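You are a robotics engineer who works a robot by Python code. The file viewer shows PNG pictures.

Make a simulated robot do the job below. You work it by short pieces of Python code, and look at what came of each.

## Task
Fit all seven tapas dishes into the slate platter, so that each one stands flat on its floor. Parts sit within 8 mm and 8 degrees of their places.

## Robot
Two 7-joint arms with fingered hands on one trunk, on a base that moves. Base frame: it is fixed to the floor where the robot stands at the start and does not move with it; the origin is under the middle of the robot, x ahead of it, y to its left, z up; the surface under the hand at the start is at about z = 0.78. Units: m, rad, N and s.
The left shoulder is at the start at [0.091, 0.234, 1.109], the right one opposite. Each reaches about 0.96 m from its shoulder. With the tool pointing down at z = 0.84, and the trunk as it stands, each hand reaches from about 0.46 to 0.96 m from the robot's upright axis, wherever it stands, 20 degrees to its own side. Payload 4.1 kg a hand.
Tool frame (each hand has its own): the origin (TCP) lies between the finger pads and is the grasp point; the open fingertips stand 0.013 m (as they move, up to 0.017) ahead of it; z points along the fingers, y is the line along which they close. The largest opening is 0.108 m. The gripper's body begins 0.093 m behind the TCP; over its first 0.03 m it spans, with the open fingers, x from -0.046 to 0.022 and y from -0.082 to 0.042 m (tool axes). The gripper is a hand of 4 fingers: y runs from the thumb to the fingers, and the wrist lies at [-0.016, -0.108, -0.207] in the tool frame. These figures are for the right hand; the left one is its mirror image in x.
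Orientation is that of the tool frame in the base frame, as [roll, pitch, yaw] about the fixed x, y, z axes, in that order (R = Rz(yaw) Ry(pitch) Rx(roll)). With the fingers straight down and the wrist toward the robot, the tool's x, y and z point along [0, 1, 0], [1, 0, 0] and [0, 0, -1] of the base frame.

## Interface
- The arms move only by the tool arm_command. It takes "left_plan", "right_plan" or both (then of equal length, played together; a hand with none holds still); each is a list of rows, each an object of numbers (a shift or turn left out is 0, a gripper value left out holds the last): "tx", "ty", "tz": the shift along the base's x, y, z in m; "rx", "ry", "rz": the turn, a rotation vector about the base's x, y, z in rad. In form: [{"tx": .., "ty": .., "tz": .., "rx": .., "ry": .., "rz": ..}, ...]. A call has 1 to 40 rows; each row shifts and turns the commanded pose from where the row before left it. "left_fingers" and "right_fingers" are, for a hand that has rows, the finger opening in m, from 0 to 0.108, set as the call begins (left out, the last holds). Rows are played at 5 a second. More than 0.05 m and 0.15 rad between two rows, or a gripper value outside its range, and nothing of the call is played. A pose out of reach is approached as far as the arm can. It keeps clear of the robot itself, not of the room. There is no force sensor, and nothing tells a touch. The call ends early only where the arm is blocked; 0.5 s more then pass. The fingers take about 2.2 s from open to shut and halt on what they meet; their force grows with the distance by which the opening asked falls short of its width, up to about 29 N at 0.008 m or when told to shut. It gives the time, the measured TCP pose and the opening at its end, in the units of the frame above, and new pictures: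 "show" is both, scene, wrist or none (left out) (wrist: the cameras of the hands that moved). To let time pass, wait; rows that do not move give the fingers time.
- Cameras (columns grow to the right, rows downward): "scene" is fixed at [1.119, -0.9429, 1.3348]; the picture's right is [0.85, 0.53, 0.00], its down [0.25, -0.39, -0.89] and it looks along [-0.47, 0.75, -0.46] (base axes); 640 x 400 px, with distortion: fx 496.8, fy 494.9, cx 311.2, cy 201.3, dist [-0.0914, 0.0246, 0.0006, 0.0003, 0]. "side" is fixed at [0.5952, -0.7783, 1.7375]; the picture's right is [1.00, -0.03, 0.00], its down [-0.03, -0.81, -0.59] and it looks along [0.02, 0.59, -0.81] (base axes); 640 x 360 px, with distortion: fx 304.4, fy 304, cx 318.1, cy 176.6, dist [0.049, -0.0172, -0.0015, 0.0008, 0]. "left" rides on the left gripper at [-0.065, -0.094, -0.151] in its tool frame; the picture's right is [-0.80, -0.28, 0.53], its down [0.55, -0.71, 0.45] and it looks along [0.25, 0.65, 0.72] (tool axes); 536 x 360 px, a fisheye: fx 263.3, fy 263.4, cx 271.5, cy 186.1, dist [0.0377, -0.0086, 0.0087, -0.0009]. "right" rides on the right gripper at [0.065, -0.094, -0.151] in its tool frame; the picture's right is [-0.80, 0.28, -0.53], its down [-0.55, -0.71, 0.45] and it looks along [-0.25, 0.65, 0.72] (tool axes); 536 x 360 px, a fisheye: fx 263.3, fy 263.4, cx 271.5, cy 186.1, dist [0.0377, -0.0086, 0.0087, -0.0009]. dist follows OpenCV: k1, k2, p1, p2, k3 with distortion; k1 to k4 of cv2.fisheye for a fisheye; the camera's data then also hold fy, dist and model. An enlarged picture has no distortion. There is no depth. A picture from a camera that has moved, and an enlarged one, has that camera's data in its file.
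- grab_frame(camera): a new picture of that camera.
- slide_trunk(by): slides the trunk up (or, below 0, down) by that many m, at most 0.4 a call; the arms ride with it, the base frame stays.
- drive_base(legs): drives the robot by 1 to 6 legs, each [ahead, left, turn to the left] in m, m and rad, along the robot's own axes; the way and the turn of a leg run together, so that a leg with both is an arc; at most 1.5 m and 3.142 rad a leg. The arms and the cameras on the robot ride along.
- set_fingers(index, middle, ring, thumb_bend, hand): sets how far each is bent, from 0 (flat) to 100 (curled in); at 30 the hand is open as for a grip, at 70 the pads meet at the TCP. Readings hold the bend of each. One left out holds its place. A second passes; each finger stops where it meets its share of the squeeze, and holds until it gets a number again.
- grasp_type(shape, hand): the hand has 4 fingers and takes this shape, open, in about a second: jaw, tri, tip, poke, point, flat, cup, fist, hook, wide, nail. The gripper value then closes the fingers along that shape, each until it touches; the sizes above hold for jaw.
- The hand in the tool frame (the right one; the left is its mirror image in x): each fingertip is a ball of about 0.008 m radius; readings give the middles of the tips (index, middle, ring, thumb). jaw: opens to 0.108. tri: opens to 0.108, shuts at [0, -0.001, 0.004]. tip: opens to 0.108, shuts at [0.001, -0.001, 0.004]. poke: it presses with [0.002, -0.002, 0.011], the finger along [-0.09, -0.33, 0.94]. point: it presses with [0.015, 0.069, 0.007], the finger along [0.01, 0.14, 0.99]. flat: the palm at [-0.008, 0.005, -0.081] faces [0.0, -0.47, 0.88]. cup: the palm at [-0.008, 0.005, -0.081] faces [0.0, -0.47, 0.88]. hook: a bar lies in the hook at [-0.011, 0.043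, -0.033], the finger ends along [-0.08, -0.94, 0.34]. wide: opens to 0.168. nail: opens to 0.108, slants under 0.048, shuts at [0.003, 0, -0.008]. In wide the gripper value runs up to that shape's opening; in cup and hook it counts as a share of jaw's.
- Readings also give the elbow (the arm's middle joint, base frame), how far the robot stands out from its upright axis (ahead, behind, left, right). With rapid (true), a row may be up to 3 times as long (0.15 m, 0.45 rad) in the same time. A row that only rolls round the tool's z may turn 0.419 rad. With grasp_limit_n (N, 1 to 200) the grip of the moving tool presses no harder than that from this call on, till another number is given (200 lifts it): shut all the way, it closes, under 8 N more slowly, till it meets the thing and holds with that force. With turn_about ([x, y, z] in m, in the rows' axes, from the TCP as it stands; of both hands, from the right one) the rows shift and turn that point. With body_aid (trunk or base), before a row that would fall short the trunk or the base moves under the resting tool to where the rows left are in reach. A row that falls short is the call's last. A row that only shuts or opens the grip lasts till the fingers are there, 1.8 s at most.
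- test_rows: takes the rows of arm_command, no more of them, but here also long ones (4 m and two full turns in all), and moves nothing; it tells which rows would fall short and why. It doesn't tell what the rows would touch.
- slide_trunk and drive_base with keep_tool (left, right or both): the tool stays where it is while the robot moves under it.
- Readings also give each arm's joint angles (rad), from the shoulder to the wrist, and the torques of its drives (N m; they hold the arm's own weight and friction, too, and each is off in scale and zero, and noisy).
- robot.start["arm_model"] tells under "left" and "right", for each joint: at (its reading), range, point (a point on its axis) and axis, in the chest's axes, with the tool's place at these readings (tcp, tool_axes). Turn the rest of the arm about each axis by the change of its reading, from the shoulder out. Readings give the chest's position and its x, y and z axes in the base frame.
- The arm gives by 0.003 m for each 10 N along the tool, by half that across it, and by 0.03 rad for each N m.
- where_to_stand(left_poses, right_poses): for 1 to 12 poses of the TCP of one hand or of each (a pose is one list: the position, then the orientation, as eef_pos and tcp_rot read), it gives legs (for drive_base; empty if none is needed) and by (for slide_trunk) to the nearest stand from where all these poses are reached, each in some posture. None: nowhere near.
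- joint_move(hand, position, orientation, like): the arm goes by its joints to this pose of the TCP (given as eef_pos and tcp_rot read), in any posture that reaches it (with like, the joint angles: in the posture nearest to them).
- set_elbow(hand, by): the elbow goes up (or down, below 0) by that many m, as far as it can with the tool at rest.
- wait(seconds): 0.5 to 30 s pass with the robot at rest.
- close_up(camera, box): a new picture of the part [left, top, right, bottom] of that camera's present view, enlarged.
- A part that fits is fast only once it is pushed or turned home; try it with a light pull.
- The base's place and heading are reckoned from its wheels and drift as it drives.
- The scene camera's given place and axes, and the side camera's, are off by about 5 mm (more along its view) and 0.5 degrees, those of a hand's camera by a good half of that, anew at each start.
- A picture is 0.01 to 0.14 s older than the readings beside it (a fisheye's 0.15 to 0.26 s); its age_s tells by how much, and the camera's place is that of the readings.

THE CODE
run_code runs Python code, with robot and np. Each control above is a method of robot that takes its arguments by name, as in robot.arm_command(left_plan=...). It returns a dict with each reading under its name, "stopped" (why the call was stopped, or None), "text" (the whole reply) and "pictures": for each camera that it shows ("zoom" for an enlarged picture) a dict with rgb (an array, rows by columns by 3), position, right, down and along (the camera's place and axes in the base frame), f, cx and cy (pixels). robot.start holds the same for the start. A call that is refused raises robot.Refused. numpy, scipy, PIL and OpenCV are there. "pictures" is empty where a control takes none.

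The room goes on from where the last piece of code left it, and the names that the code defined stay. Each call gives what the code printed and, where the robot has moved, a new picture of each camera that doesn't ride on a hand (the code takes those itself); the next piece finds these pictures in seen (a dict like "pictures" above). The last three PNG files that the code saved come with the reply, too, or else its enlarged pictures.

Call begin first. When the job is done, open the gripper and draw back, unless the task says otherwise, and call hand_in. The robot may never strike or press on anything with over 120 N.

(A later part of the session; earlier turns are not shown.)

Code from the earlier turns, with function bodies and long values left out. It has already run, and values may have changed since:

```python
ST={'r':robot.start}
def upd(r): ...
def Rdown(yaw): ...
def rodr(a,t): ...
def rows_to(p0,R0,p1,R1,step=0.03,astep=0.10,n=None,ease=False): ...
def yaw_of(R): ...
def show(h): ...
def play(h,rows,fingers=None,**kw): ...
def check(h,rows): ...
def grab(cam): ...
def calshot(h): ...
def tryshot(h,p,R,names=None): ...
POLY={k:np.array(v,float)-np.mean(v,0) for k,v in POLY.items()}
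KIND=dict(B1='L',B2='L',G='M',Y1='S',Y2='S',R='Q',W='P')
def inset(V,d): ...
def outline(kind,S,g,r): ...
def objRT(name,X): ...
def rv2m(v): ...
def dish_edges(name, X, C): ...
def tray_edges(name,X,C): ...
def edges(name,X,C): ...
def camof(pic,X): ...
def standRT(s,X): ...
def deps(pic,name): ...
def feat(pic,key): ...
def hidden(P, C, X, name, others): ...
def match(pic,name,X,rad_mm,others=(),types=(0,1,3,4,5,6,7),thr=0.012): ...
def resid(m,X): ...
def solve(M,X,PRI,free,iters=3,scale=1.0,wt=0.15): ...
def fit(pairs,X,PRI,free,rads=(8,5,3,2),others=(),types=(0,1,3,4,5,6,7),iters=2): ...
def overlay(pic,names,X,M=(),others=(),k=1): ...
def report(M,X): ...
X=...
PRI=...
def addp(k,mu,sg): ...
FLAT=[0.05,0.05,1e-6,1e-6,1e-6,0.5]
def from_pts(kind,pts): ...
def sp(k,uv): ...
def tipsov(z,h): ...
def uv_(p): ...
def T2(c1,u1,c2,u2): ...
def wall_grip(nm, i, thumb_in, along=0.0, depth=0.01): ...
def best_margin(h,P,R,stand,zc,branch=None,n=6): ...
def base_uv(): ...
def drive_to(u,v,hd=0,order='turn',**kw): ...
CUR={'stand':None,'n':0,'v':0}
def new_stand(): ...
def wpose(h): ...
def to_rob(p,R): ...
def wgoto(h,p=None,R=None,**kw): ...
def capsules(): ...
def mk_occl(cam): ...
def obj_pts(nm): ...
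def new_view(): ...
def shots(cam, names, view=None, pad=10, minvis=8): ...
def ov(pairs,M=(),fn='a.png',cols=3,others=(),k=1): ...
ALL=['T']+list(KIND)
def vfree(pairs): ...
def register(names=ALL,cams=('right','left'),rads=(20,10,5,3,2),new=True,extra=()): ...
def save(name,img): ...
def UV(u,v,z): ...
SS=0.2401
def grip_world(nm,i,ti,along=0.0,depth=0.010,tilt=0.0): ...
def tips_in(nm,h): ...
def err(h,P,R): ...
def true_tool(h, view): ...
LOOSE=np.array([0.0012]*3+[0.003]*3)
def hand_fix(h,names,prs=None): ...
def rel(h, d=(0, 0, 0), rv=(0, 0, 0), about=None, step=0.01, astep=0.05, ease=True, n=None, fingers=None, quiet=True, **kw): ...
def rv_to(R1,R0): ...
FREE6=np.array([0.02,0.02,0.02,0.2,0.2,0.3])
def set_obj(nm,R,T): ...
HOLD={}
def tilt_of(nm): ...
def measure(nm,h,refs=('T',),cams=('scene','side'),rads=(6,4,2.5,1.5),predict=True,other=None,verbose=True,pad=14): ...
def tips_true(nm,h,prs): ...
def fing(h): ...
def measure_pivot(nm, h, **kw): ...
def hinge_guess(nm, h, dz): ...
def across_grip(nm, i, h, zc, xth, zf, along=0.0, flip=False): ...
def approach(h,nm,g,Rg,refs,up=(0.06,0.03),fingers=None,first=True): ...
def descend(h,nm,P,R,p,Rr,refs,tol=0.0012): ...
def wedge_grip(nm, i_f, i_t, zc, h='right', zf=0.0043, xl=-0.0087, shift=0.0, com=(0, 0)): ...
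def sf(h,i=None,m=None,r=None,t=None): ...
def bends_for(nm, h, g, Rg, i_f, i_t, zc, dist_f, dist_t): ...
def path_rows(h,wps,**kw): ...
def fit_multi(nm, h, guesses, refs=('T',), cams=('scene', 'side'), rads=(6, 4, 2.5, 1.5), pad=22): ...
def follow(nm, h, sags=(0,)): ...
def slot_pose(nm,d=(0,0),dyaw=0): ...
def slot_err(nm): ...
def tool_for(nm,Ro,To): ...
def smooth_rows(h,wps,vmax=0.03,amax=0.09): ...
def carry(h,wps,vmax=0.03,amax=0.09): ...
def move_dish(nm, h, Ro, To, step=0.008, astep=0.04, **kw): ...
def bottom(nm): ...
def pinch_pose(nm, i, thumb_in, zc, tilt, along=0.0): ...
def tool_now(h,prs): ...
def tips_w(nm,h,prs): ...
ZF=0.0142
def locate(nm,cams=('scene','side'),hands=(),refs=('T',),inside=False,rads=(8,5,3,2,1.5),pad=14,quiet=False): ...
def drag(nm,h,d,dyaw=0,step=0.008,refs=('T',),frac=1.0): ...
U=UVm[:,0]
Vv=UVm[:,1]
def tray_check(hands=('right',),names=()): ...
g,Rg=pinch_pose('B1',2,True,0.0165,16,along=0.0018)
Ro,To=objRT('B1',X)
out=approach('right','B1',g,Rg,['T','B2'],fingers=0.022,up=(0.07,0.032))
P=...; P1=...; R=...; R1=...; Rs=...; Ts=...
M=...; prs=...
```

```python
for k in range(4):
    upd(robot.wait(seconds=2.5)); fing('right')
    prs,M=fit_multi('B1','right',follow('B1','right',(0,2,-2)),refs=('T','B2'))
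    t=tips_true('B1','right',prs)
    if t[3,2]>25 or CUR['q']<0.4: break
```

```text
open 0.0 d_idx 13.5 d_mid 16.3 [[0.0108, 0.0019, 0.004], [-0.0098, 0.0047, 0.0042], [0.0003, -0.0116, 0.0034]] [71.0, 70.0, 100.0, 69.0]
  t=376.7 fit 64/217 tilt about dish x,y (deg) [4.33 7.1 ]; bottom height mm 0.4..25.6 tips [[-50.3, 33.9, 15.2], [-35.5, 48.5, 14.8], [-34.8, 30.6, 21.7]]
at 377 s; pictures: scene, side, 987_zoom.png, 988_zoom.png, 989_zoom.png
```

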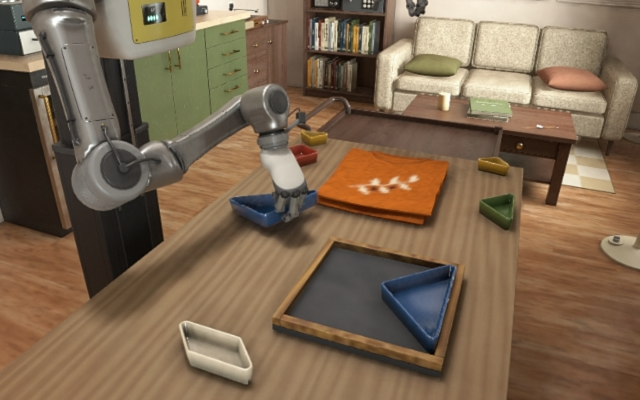

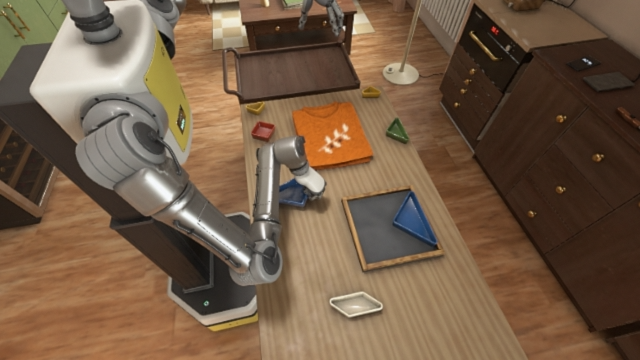

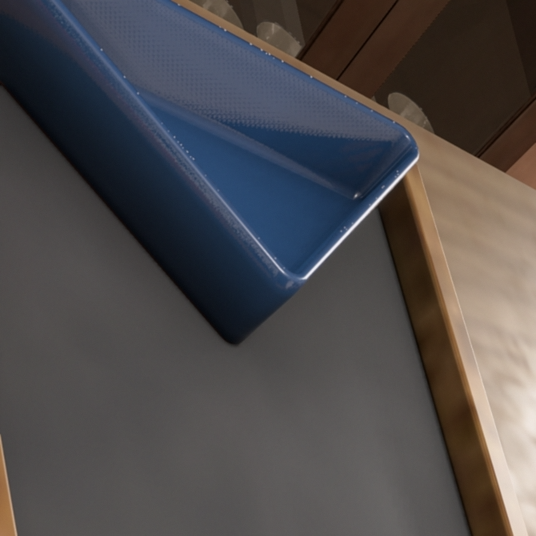

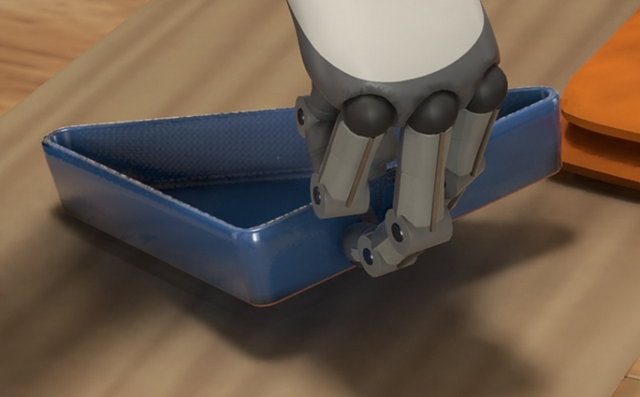

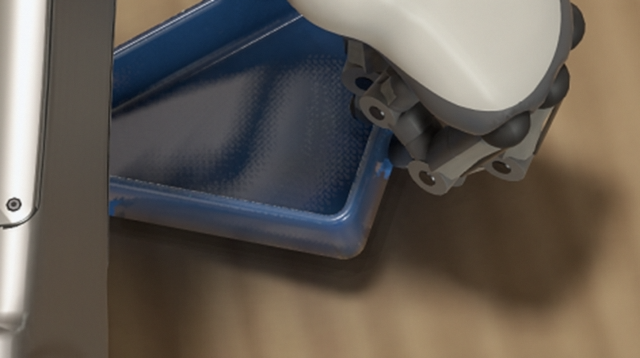

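```python
def follow_yaw(nm,h,yaws=(0,4,-4)):
    p,R=wpose(h); a,b=HOLD[nm]; Ro,To=R@a,p+R@b; out=[]
    for y in yaws:
        dR=rodr([0,0,1],np.radians(y)); out.append((dR@Ro,p+dR@(To-p)))
    return out
for k in range(4):
    prs,M=fit_multi('B1','right',follow_yaw('B1','right',(0,3,-3)),refs=('T','B2'),rads=(10,6,4,2.5,1.5)); fing('right'); print('yaw',np.degrees(X['B1'][5]))
    if k==0: ov(prs,M,cols=3)
    t=tips_true('B1','right',prs)
    if t[3,2]>26: break
    if k<3: upd(robot.wait(seconds=1.0))
```

```text
t=376.7 fit 160/223 tilt about dish x,y (deg) [3.14 8.23]; bottom height mm 1.0..30.0 tips [[-49.3, 34.4, 13.1], [-34.2, 48.7, 13.3], [-34.0, 30.6, 19.8]]
  open 0.0 d_idx 13.5 d_mid 16.3 [[0.0108, 0.0019, 0.004], [-0.0098, 0.0047, 0.0042], [0.0003, -0.0116, 0.0034]] [71.0, 70.0, 100.0, 69.0]
yaw -152.80983985287537
  t=377.7 fit 165/194 tilt about dish x,y (deg) [6.16 6.37]; bottom height mm 1.9..24.9 tips [[-48.0, 35.0, 12.2], [-36.4, 47.8, 11.6], [-33.9, 30.7, 18.9]]
  open 0.0 d_idx 14.4 d_mid 16.0 [[0.0076, 0.0028, 0.0041], [-0.0096, 0.0044, 0.004], [0.0003, -0.0116, 0.0034]] [71.0, 71.0, 100.0, 69.0]
yaw -159.58874984989447
  t=378.7 fit 156/190 tilt about dish x,y (deg) [6.21 6.39]; bottom height mm 2.0..25.1 tips [[-48.1, 35.0, 12.0], [-36.5, 47.9, 11.5], [-34.0, 30.7, 18.7]]
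  open 0.0 d_idx 14.4 d_mid 16.0 [[0.0076, 0.0028, 0.0041], [-0.0096, 0.0044, 0.004], [0.0003, -0.0116, 0.0034]] [71.0, 71.0, 100.0, 69.0]
yaw -159.5999338820132
  t=379.7 fit 97/211 tilt about dish x,y (deg) [8.5  0.92]; bottom height mm 12.0..29.6 tips [[-43.2, 39.2, 14.9], [-33.8, 48.0, 14.9], [-31.8, 30.9, 21.5]]
  open 0.0 d_idx 15.4 d_mid 14.9 [[0.0023, 0.0038, 0.0043], [-0.0105, 0.0033, 0.0032], [0.0003, -0.0116, 0.0034]] [71.0, 71.0, 100.0, 69.0]
yaw -159.78581826259548
at 380 s; pictures: scene, side, a.png
```

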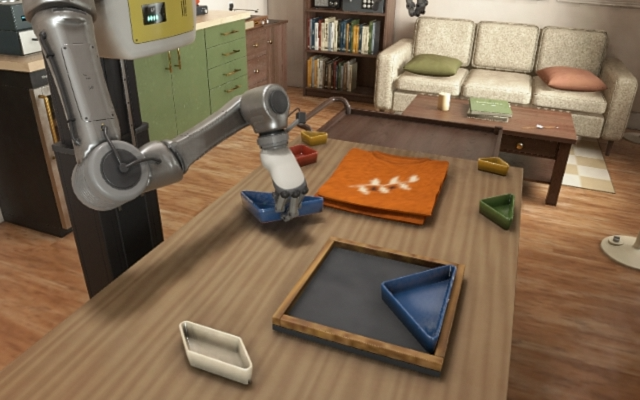

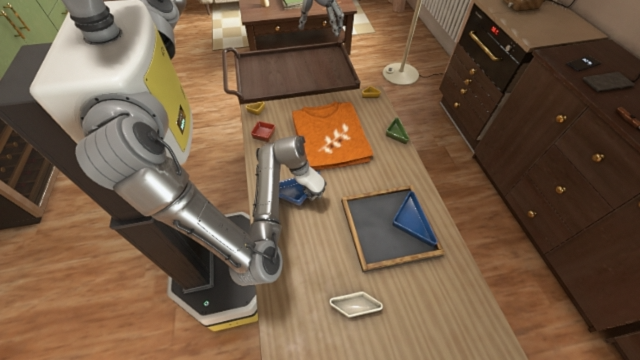

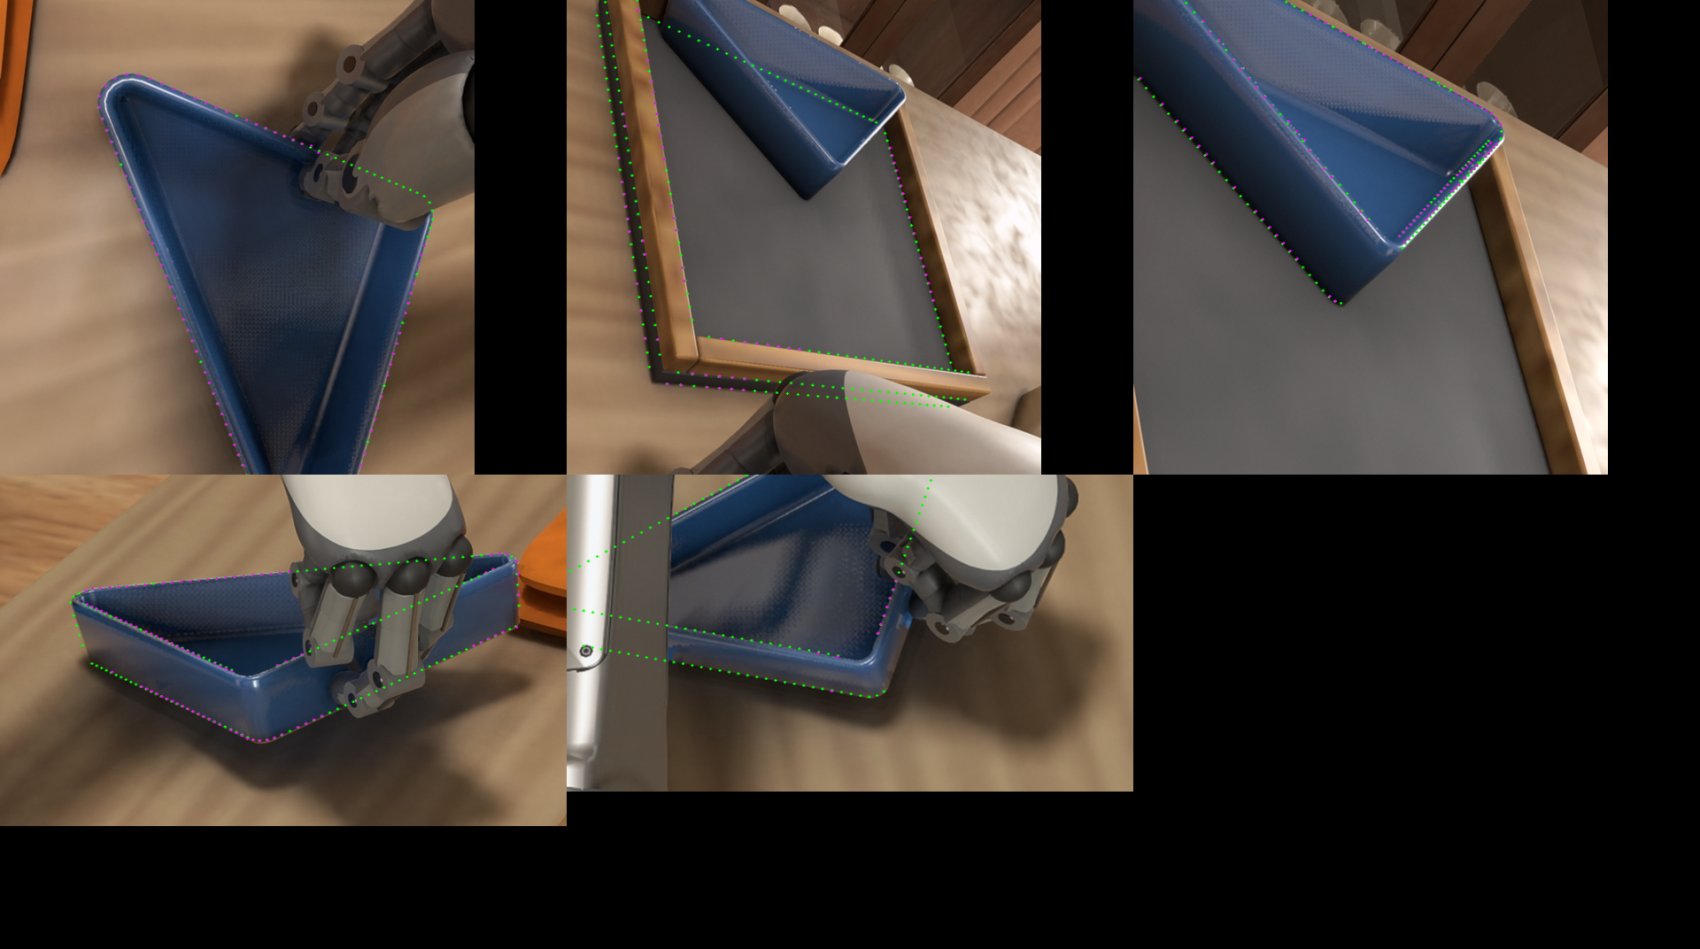

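```python
rel('right',[0,0,-0.021],step=0.005)
play('right',[{}]*2,fingers=0.02); upd(robot.wait(seconds=0.5))
prs,M=locate('B1',hands=['right'],refs=('T','B2'),rads=(14,8,5,3,2,1.5)); print(tips_w('B1','right',prs).tolist())
g,Rg=pinch_pose('B1',2,True,0.016,17,along=0.0018); Ro,To=objRT('B1',X); P,R=Ro@g+To,Ro@Rg
p,Rr=tool_now('right',prs); print((P-p)*1000,np.degrees(rv_to(R,Rr)))
prs,M=descend('right','B1',P,R,p,Rr,['T','B2'],tol=0.002)
play('right',[{}]*2,fingers=0.0,grasp_limit_n=13); upd(robot.wait(seconds=1.2)); fing('right')
prs,M=fit_multi('B1','right',[objRT('B1',X)],refs=('T','B2'))
for k in range(4):
    rel('right',[0,0,0.008],step=0.004,ease=False); fing('right')
    prs,M=fit_multi('B1','right',follow('B1','right',(2,4,0)),refs=('T','B2')); print('yaw',np.degrees(X['B1'][5]))
    t=tips_true('B1','right',prs)
    if t[3,2]>25 or CUR['q']<0.4 or bottom('B1')[0]>0.003: break
```

```text
B1 z -0.0 [('scene', 'B1', '79/95', 0.12), ('side', 'B1', '13/17', 0.14), ('right', 'B1', '83/98', 0.05), ('right', 'T', '85/121', 0.15), ('right', 'B2', '84/116', 0.12)] slot (array([ 0.4941, -0.2429]), np.float64(-170.1608623681126))
[[-60.8, 43.6, 14.7], [-46.0, 56.5, 14.3], [-29.9, 64.2, 82.2], [-28.5, 26.2, 24.7]]
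[-3.1572  0.3682 -4.0667] [0.1924 0.627  0.9007]
  hand fix mm [ 1.6701 -1.4461  3.0356] deg [-0.1104 -0.0872 -0.335 ] [('B1', 69, 0.26), ('T', 17, 0.15), ('B2', 26, 0.14)]
  off [ 0.6916 -0.6543  1.3786] [ 0.0408 -0.0432 -0.4901]
  tips [[-58.3, 42.8, 11.9], [-43.7, 55.8, 11.4], [-28.1, 64.1, 79.4], [-26.0, 25.8, 22.2]]
  open 0.0005 d_idx 14.8 d_mid 16.2 [[0.0096, 0.0069, 0.005], [-0.0098, 0.0083, 0.0039], [0.0013, -0.0079, 0.0042]] [70.0, 70.0, 100.0, 70.0]
  t=387.1 fit 165/215 tilt about dish x,y (deg) [0.06 0.13]; bottom height mm -0.3..0.2 tips [[-47.3, 32.8, 12.8], [-34.7, 47.7, 13.5], [-31.6, 28.9, 17.9]]
  open 0.0005 d_idx 14.8 d_mid 15.2 [[0.0096, 0.0069, 0.005], [-0.0084, 0.0073, 0.0048], [0.0013, -0.0079, 0.0042]] [69.0, 70.0, 100.0, 70.0]
  t=388.0 fit 146/187 tilt about dish x,y (deg) [4.11 1.28]; bottom height mm -0.8..9.1 tips [[-48.4, 34.4, 12.4], [-36.1, 47.5, 11.9], [-32.8, 30.8, 18.1]]
yaw -160.44950712801543
  open 0.0005 d_idx 17.1 d_mid 16.9 [[0.0106, 0.0075, 0.0051], [-0.0084, 0.0073, 0.0048], [0.001, -0.0096, 0.0038]] [69.0, 70.0, 100.0, 70.0]
  t=388.9 fit 156/184 tilt about dish x,y (deg) [5.61 3.89]; bottom height mm -0.5..16.7 tips [[-49.9, 33.6, 9.9], [-36.4, 47.0, 9.9], [-32.2, 29.8, 17.7]]
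yaw -160.11291066219187
  open 0.0005 d_idx 17.1 d_mid 16.9 [[0.0106, 0.0075, 0.0051], [-0.0084, 0.0073, 0.0048], [0.001, -0.0096, 0.0038]] [70.0, 70.0, 100.0, 70.0]
  t=389.8 fit 162/178 tilt about dish x,y (deg) [6.56 6.85]; bottom height mm -0.9..23.8 tips [[-49.8, 34.2, 10.8], [-35.9, 47.1, 11.3], [-32.8, 29.9, 19.6]]
yaw -158.22054962270215
  open 0.0005 d_idx 17.1 d_mid 16.9 [[0.0102, 0.0075, 0.0041], [-0.0084, 0.0073, 0.0048], [0.001, -0.0096, 0.0038]] [70.0, 70.0, 100.0, 70.0]
  t=390.7 fit 151/193 tilt about dish x,y (deg) [6.34 7.25]; bottom height mm 6.5..32.6 tips [[-49.6, 35.1, 13.2], [-35.7, 47.5, 13.0], [-32.6, 30.3, 21.3]]
yaw -158.3529045526515
at 391 s; pictures: scene, side, 1066_zoom.png, 1067_zoom.png, 1068_zoom.png
```

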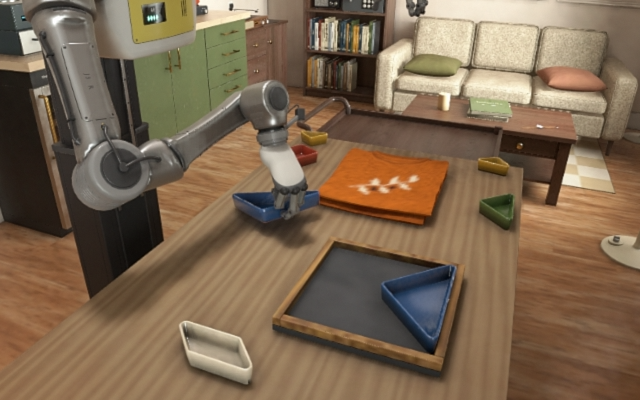

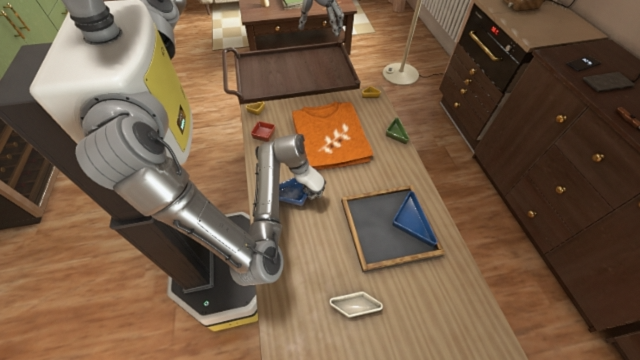

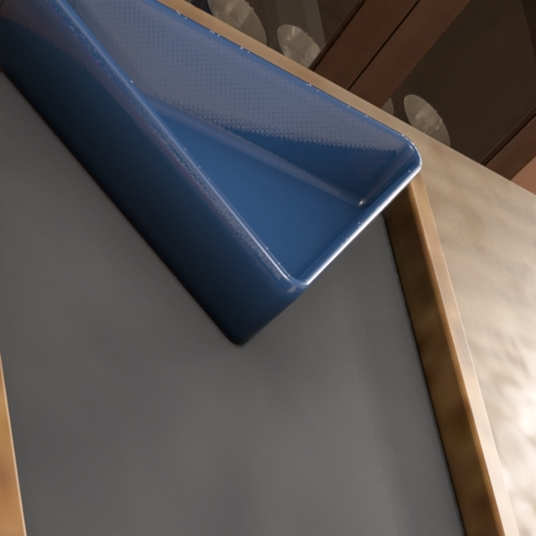

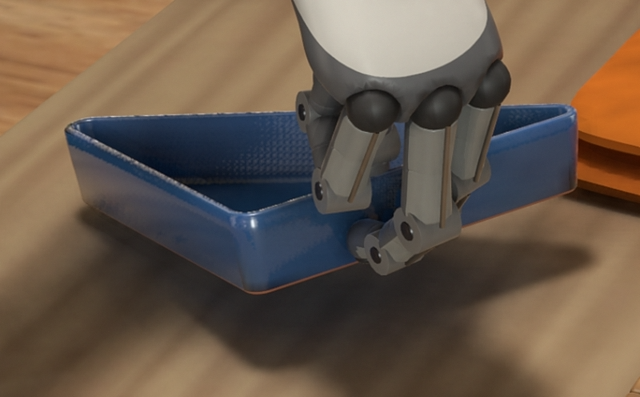

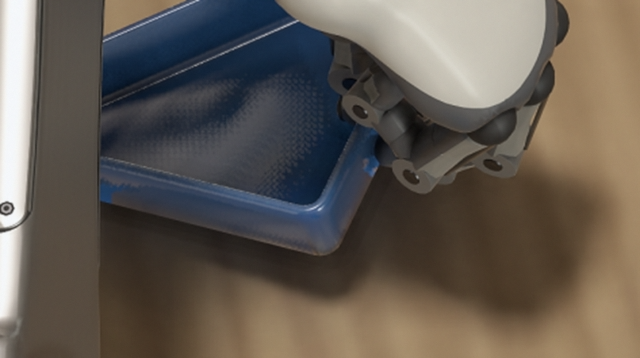

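```python
for k in range(6):
    upd(robot.wait(seconds=1.5))
    prs,M=fit_multi('B1','right',follow_yaw('B1','right',(0,3,-3)),refs=('B2',),cams=('scene',),rads=(8,4,2.5,1.5)); print('      yaw %.1f'%np.degrees(X['B1'][5]))
    t=tips_true('B1','right',prs)
    if t[3,2]>26 or CUR['q']<0.3: break
fing('right')
```

```text
t=392.2 fit 159/180 tilt about dish x,y (deg) [6.94 6.62]; bottom height mm 7.5..32.0 tips [[-49.4, 34.2, 9.6], [-36.3, 47.2, 10.4], [-33.1, 30.0, 18.8]]
      yaw -158.7
  t=393.7 fit 162/179 tilt about dish x,y (deg) [6.89 6.62]; bottom height mm 6.9..31.4 tips [[-49.4, 34.1, 9.6], [-36.4, 47.1, 10.4], [-33.1, 29.9, 18.8]]
      yaw -158.7
  t=395.2 fit 166/179 tilt about dish x,y (deg) [6.91 6.62]; bottom height mm 7.0..31.5 tips [[-49.5, 34.1, 9.6], [-36.4, 47.1, 10.4], [-33.2, 29.9, 18.8]]
      yaw -158.7
  t=396.7 fit 163/180 tilt about dish x,y (deg) [6.93 6.64]; bottom height mm 7.4..32.0 tips [[-49.4, 34.1, 9.5], [-36.4, 47.1, 10.3], [-33.2, 29.9, 18.7]]
      yaw -158.7
  t=398.2 fit 159/179 tilt about dish x,y (deg) [6.92 6.62]; bottom height mm 7.5..32.0 tips [[-49.4, 34.1, 9.5], [-36.4, 47.1, 10.3], [-33.1, 29.9, 18.7]]
      yaw -158.7
  t=399.7 fit 154/179 tilt about dish x,y (deg) [6.93 6.64]; bottom height mm 7.5..32.1 tips [[-49.4, 34.1, 9.5], [-36.4, 47.1, 10.3], [-33.1, 29.9, 18.7]]
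      yaw -158.7
  open 0.0005 d_idx 16.8 d_mid 16.9 [[0.01, 0.0072, 0.0057], [-0.0084, 0.0073, 0.0048], [0.001, -0.0096, 0.0038]] [69.0, 70.0, 100.0, 70.0]
at 400 s; pictures: scene, side, 1097_zoom.png, 1098_zoom.png, 1099_zoom.png
```

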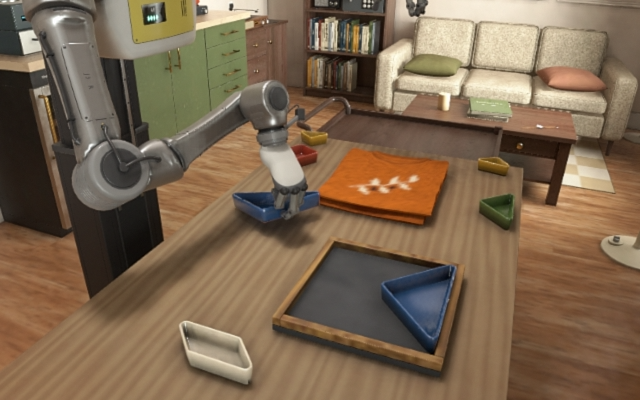

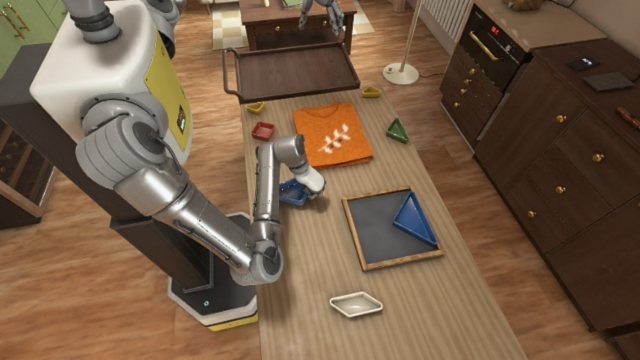

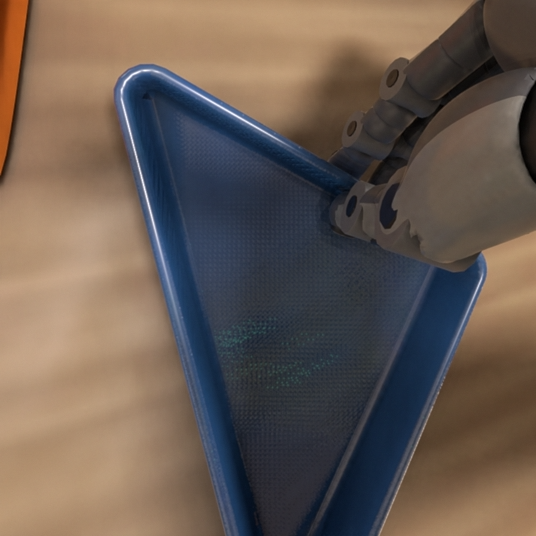

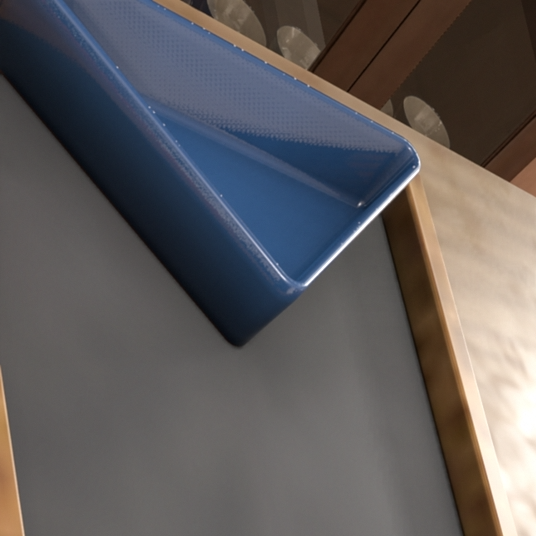

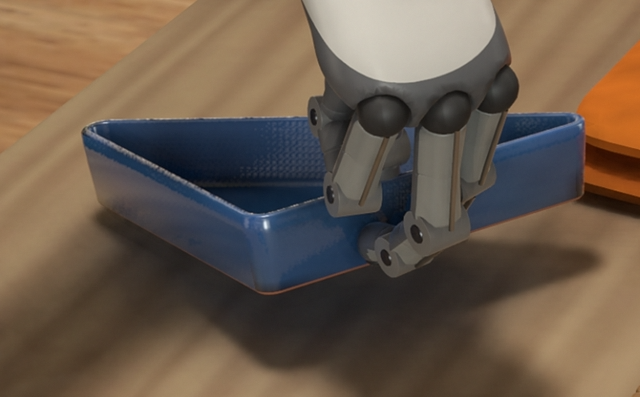

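```python
def sagged(nm,h,Ro,To,sag):
    # dish pose (Ro,To) hinged about the pinch so that its far side hangs down by sag degrees
    P,R=tool_for(nm,Ro,To); c=P+R[:,2]*0.0035; d=(To-c)*[1,1,0]; ax=R[:,0]*np.sign(np.cross([0,0,1],d)@R[:,0]); dR=rodr(ax,np.radians(sag))
    return dR@Ro,c+dR@(To-c)
def lowest(nm,Ro,To):
    V=outline(KIND[nm],SS,0.0032,(0.008,)*3)[0]; return (np.c_[V,np.zeros(len(V))]@Ro.T+To)[:,2].min()-X['zt'][0]
def at_height(nm,Ro,To,z): return Ro,To+[0,0,z-lowest(nm,Ro,To)]
Ro,To=objRT('B1',X); Rl=rodr([0,0,1],X['B1'][5])
Rs,Ts=slot_pose('B1',(-0.011,0.005))
w1=tool_for('B1',*at_height('B1',*sagged('B1','right',Rl,To,6),0.06))
w3=tool_for('B1',*at_height('B1',*sagged('B1','right',Rs,Ts,6),0.056))
w2=(UV(0.66,-0.38,w1[0][2]),rodr([0,0,1],np.radians(85))@w1[1])
rows=smooth_rows('right',[w1],0.015,0.05); p,R=to_rob(*w1); a,b=to_rob(*w2); c,d=to_rob(*w3)
r1=rows_to(p,R,a,b,0.03,0.11); r2=rows_to(a,b,c,d,0.03,0.11)
def sc(r,k): return {q:v*k for q,v in r.items()}
rows=rows+[sc(r1[0],0.3),sc(r1[0],0.7)]+r1[1:]+r2[:-1]+[sc(r2[-1],0.7),sc(r2[-1],0.3)]
ok,t=check('right',rows); print(len(rows),ok,t)
if ok and len(rows)<=40:
    play('right',rows); show('right')
    prs,M=fit_multi('B1','right',follow('B1','right',(0,2,-2)),refs=('T','B2')); print(slot_err('B1')); ov(prs,M,cols=3)
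```

```text
35 True every row is in reach
right fingertips at the last pose, as now bent (base frame): [[0.801, -0.357, 0.862], [0.812, -0.342, 0.863], [0.81, -0.318, 0.937], [0.818, -0.359, 0.868]]
right pos [ 0.8126 -0.3531  0.8673] yaw 143.19 zaxis [ 0.279  -0.2114 -0.9367] open 0.0005 q [ 1.    0.84 -1.24  1.49  1.59 -1.3  -1.56] elb [0.5979, -0.5771, 1.2117] t 407.0
  t=407.0 fit 134/309 tilt about dish x,y (deg) [3.45 6.27]; bottom height mm 49.1..71.4 tips [[-47.7, 35.3, 11.2], [-34.5, 48.0, 12.6], [-31.9, 30.7, 20.9]]
[-13.0667   6.1529  48.343    1.0427]
at 407 s; pictures: scene, side, a.png
```

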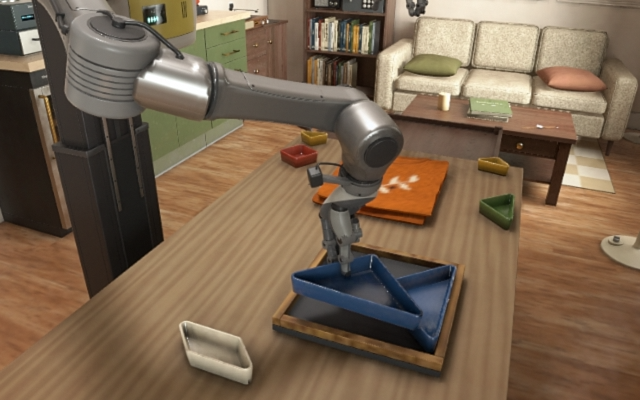

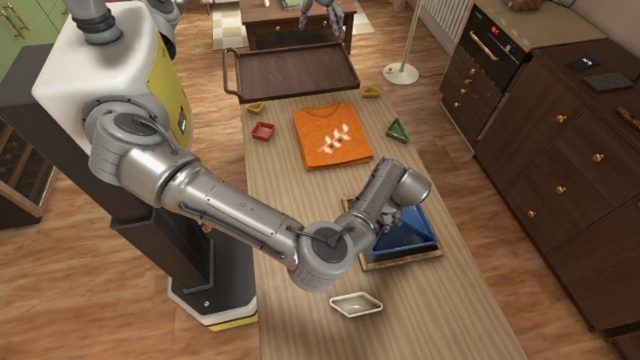

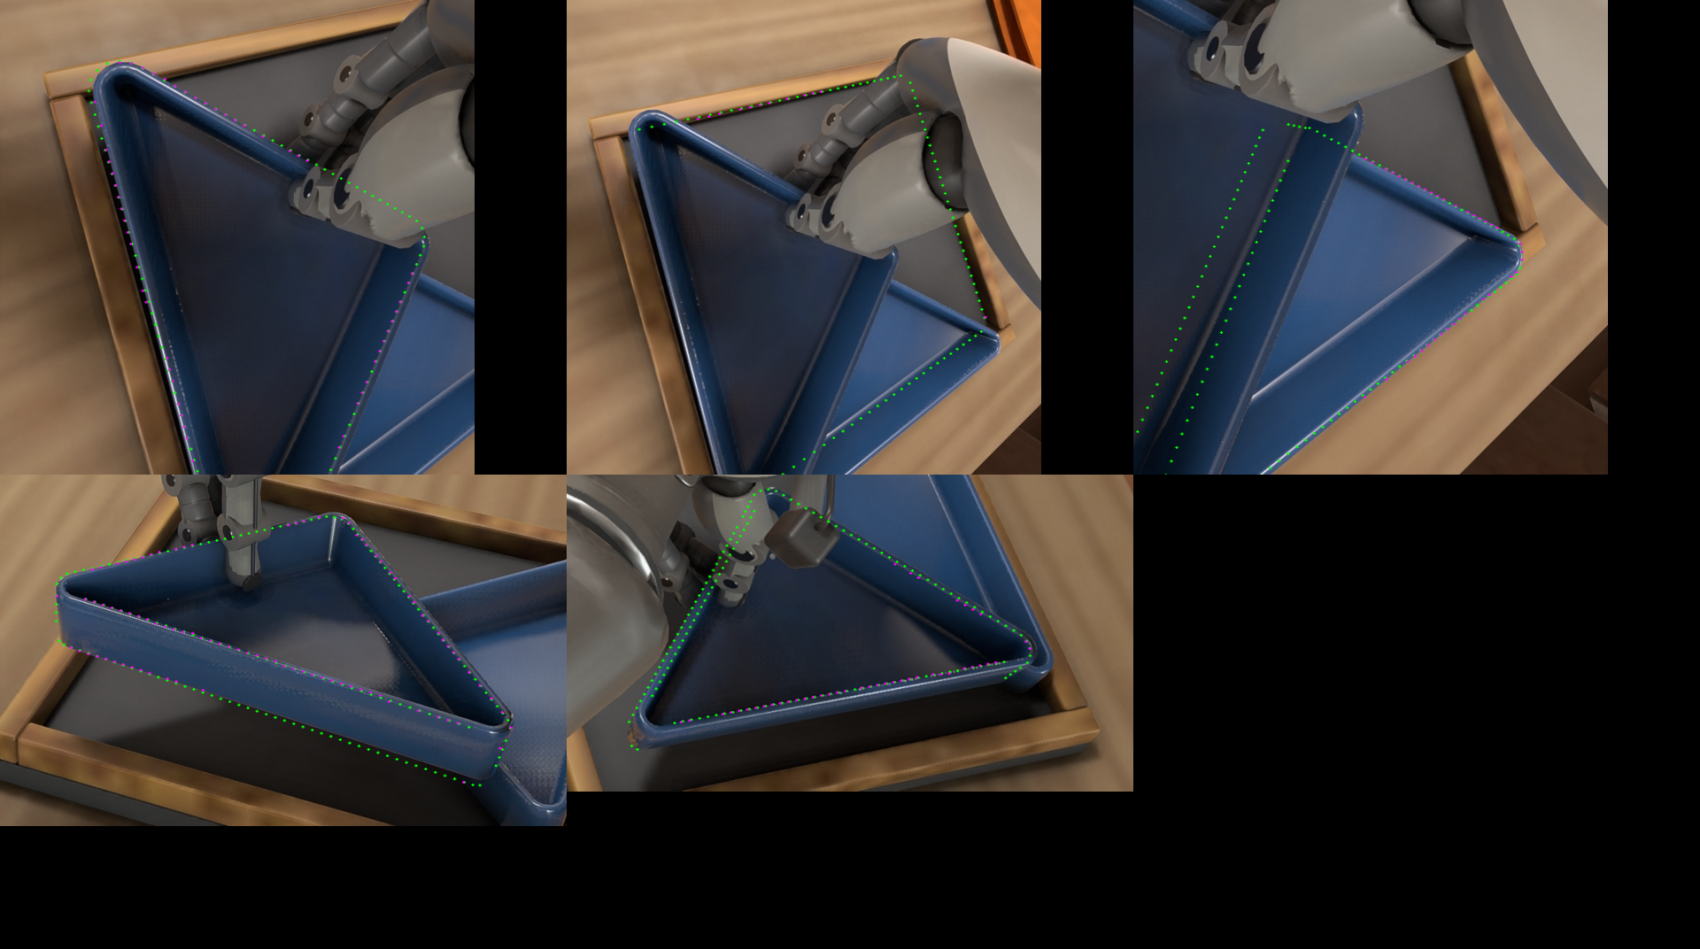

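```python
upd(robot.wait(seconds=1.0))
prs,M=fit_multi('B1','right',follow('B1','right',(0,-2,2)),refs=('T','B2'),rads=(8,5,3,2,1.5)); print(slot_err('B1')); report(M,X); print(X[prs[0][0]['view']]*1000); ov(prs,M,cols=3)
```

```text
t=408.0 fit 155/308 tilt about dish x,y (deg) [3.44 6.67]; bottom height mm 48.3..71.9 tips [[-48.3, 35.2, 11.4], [-35.1, 48.0, 12.9], [-32.5, 30.7, 21.1]]
[-13.4241   6.1321  48.2017   1.0719]
right w133 B1 n=64/76 med|r|=0.17mm in=0.94
right w133 T n=18/22 med|r|=0.30mm in=1.00
right w133 B2 n=59/65 med|r|=0.04mm in=1.00
scene  B1 n=96/162 med|r|=0.26mm in=0.98
side  B1 n=48/70 med|r|=0.10mm in=0.88
[-0.4755  1.2246  1.5022 -0.9581  2.7204  1.7174]
at 408 s; pictures: scene, side, a.png
```

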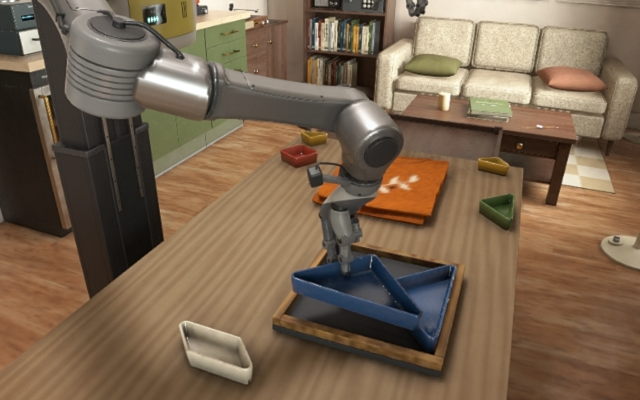

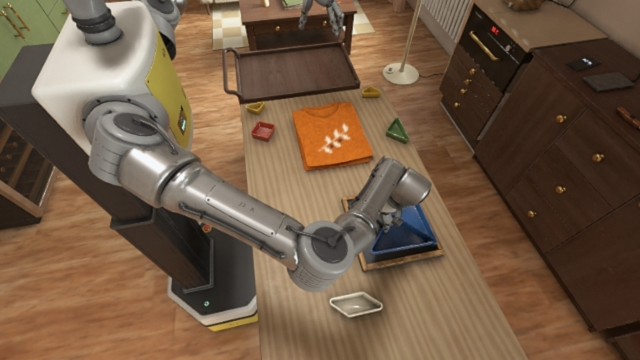

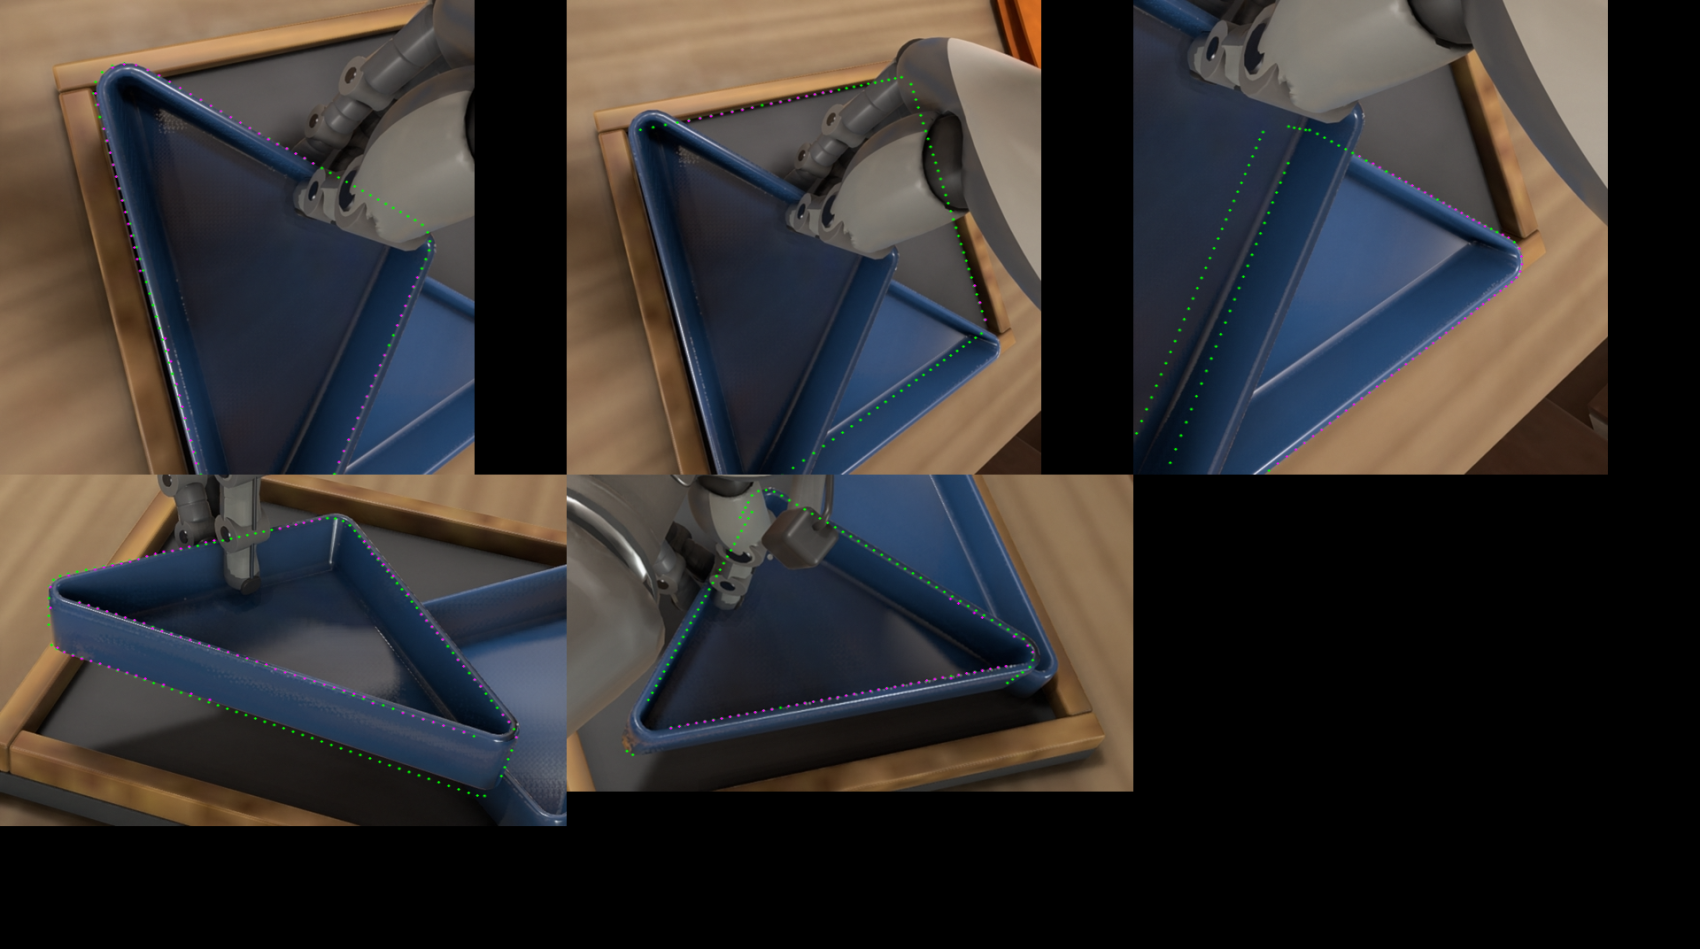

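```python
src=open('fitlib.py').read()
src=src.replace("    uv=proj(c,P); t2=proj(c,P+1e-4*T)-uv;","""    same=[o for o in others if o!=name and o[0]==name[0] and name!='T']
    if same:
        D=P-c['position']; D/=np.linalg.norm(D,axis=1,keepdims=True)
        vis&=~(hidden(P,P+0.15*D,X,name,same,True)&(ty!=2))
    uv=proj(c,P); t2=proj(c,P+1e-4*T)-uv;""")
src=src.replace("def hidden(P,C,X,name,others):","def hidden(P,C,X,name,others,many=False):")
src=src.replace("c=R.T@(C-T); D=c-p\n","c=(C-T)@R; D=c-p\n")
open('fitlib.py','w').write(src); exec(src)
def fit_multi(nm,h,guesses,refs=('T',),cams=('scene','side'),rads=(5,3,2,1.5),pad=22,other=None,good=0.62):
    set_obj(nm,*guesses[0])
    prs=shots(h,[nm]+list(refs),pad=pad); v=prs[0][0]['view']; PRI[v]=(np.zeros(6),LOOSE); vs=[v]
    for c in cams: prs+=shots(c,[nm],pad=pad)
    if other:
        o=shots(other,[nm]+list(refs),pad=10)
        if o: vs.append(o[0][0]['view']); PRI[vs[-1]]=(np.zeros(6),LOOSE); prs+=o
    best=None
    for G in guesses:
        set_obj(nm,*G); PRI[nm]=(X[nm].copy(),FREE6)
        for w in vs: X[w][:]=0
        fit(prs,X,PRI,[nm]+vs,rads=rads[:-2],others=ALL); M,sd=fit(prs,X,PRI,[nm]+vs,rads=rads[-2:],others=ALL,types=range(8))
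        Mn=[m for m in M if m['name']==nm]; s=sum((np.abs(resid(m,X)/m['ppm'])<0.4).sum() for m in Mn); tot=sum(m['nvis'] for m in Mn)
        if best is None or s>best[0]: best=(s,tot,X[nm].copy(),[X[w].copy() for w in vs],M,sd[nm])
        if s>good*tot and s>60: break
    X[nm][:]=best[2]
    for w,x in zip(vs,best[3]): X[w][:]=x
    p,R=wpose(h); Ro,To=objRT(nm,X); HOLD[nm]=(R.T@Ro,R.T@(To-p)); CUR['q']=best[0]/max(best[1],1)
    print('  t=%.1f fit %d/%d'%(ST['r']['clock'],best[0],best[1]),tilt_of(nm),'tips',tips_true(nm,h,prs)[[0,1,3]].tolist(),'sd',np.round(best[5]*1000,1))
    return prs,best[4]
G0=at_height('B1',*sagged('B1','right',*slot_pose('B1',(-0.011,0.005)),6),0.056)
prs,M=fit_multi('B1','right',[G0]+follow('B1','right',(-2,0)),refs=('T','B2'),other='left',rads=(4,3,2,1.5)); print(slot_err('B1')); report(M,X); ov([q for q in prs if q[1]=='B1'],M,cols=2)
```

```text
t=408.0 fit 179/319 tilt about dish x,y (deg) [4.18 4.97]; bottom height mm 53.2..71.1 tips [[-49.4, 34.7, 9.5], [-36.1, 47.5, 10.5], [-33.3, 30.3, 18.9]] sd [0.2 0.2 0.2 3.6 2.5 2.1]
[-12.0301   6.0873  50.5695   0.8682]
right w134 B1 n=41/56 med|r|=0.20mm in=0.93
right w134 T n=17/22 med|r|=0.38mm in=1.00
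right w134 B2 n=58/65 med|r|=0.04mm in=1.00
scene  B1 n=108/133 med|r|=0.14mm in=0.95
side  B1 n=34/42 med|r|=0.30mm in=0.97
left w135 B1 n=40/88 med|r|=0.30mm in=0.82
left w135 T n=152/187 med|r|=0.23mm in=0.99
left w135 B2 n=118/157 med|r|=0.17mm in=0.97
at 408 s; pictures: a.png
```

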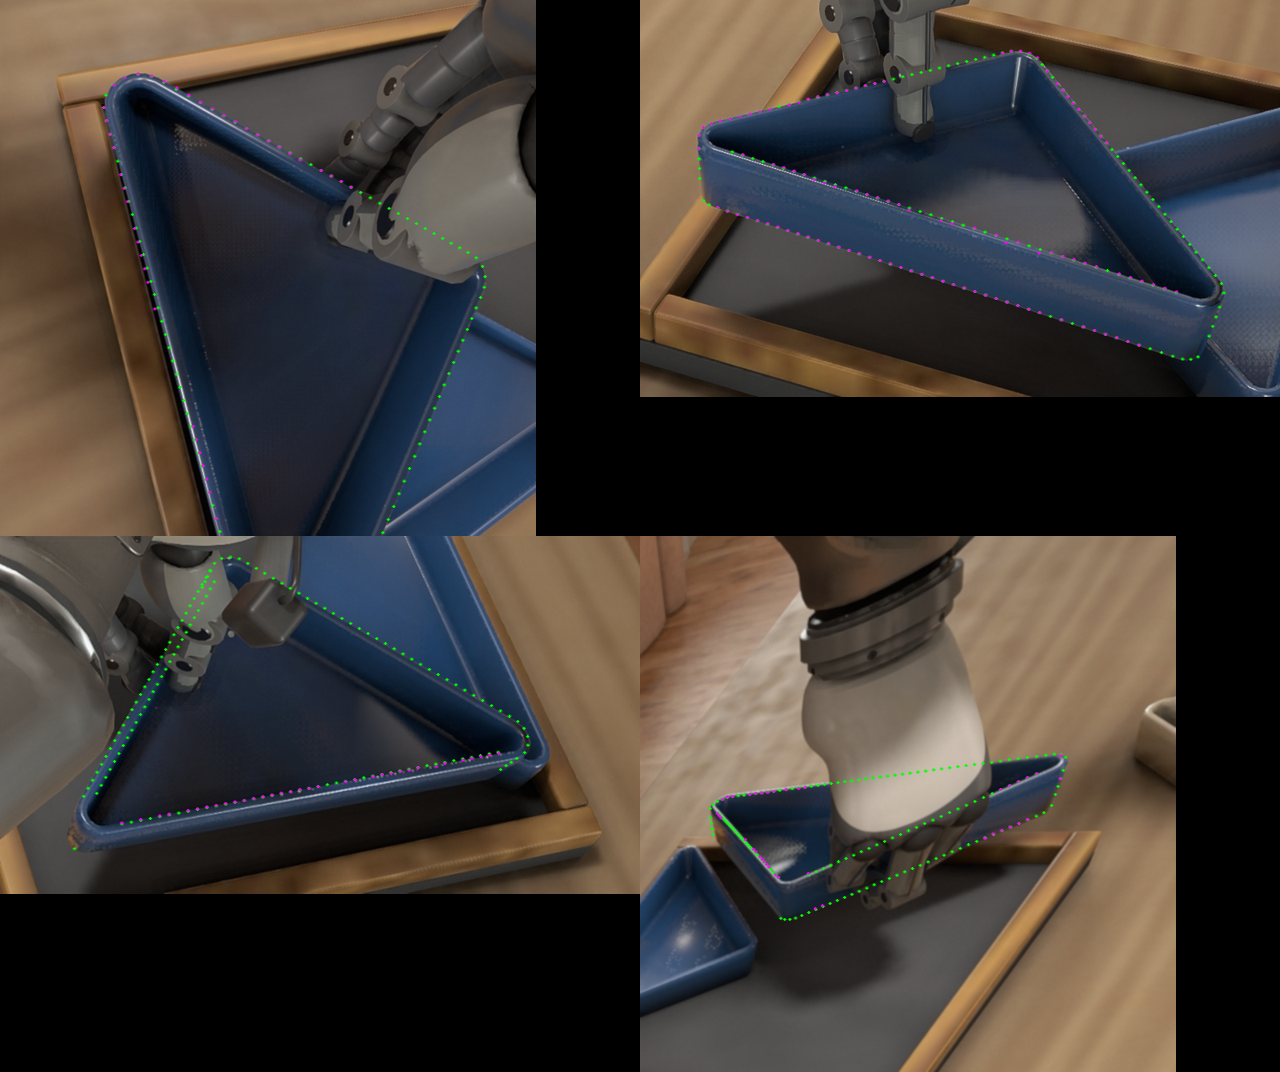

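```python
PLACED=['B2']
def ring_pts(nm,Ro,To,z):
    O=outline(KIND[nm],SS,0.0012+0.002*(1-z/0.031),(0.01,)*3)[0]; return np.c_[O,np.full(len(O),z)]@Ro.T+To
def sd_dish(o,P):
    R,T=objRT(o,X); p=((P-T)@R)[:,:2]; V,N=inset(POLY[KIND[o]]*SS/4,0.0112)
    d=np.full(len(p),9.)
    for i in range(len(V)):
        a,b=V[i],V[(i+1)%len(V)]; t=np.clip((p-a)@(b-a)/((b-a)@(b-a)),0,1); d=np.minimum(d,np.linalg.norm(p-a-np.outer(t,b-a),axis=1))
    ins=((p@N.T-(N*V).sum(1))<0).all(1); return np.where(ins,-d,d)-0.01
def clear(nm,Ro=None,To=None,others=None):
    if Ro is None: Ro,To=objRT(nm,X)
    B,Tp,Mi=ring_pts(nm,Ro,To,0.001),ring_pts(nm,Ro,To,0.029),ring_pts(nm,Ro,To,0.014); Rt,Tt=objRT('T',X); out={}
    for o in (PLACED if others is None else others):
        if o!=nm: out[o]=(round(sd_dish(o,B).min()*1000,1),round(sd_dish(o,Tp).min()*1000,1))
    b=(B-Tt)@Rt; m=(Mi-Tt)@Rt; a=X['tshape'][0]
    for k,(ax,s) in dict(far=(0,1),near=(0,-1),left=(1,1),right=(1,-1)).items():
        c=(round((a-(s*b[:,ax]).max())*1000,1),round((a-(s*m[:,ax]).max())*1000,1))
        if min(c)<25: out[k]=c
    return {k:tuple(float(x) for x in v) for k,v in out.items()}
print(clear('B1'))
G=at_height('B1',*sagged('B1','right',*slot_pose('B1',(-0.010,0.005)),6),0.030); print(clear('B1',*G))
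move_dish('B1','right',*G); upd(robot.wait(seconds=0.5))
prs,M=fit_multi('B1','right',follow('B1','right',(0,2,-2)),refs=('T','B2'),other='left',rads=(3,2,1.5),good=0.5); print(slot_err('B1'),clear('B1'))
c=clear('B1')
if min(min(v) for v in c.values())>2 and CUR['q']>0.45:
    G=at_height('B1',*sagged('B1','right',*slot_pose('B1',(-0.010,0.005)),6),0.016)
    move_dish('B1','right',*G,step=0.005); upd(robot.wait(seconds=0.5))
    prs,M=fit_multi('B1','right',follow('B1','right',(0,2,-2)),refs=('T','B2'),other='left',rads=(3,2,1.5),good=0.5); print(slot_err('B1'),clear('B1'))
ov([q for q in prs if q[1]=='B1'],M,cols=2)
```

```text
{'B2': (7.3, 5.1), 'near': (11.4, 10.5), 'right': (8.4, 6.6)}
{'B2': (7.5, 5.8), 'near': (11.8, 10.7), 'right': (9.9, 8.0)}
  t=410.3 fit 134/321 tilt about dish x,y (deg) [3.57 4.53]; bottom height mm 28.8..45.1 tips [[-50.2, 35.1, 9.2], [-37.0, 47.8, 10.5], [-34.2, 30.4, 18.6]] sd [0.2 0.2 0.2 4.2 2.8 2.2]
[-11.2283   7.1324  25.1069   0.5245] {'B2': (6.5, 4.3), 'near': (12.0, 11.0), 'right': (10.0, 8.3)}
at 410 s; pictures: scene, side, a.png
```

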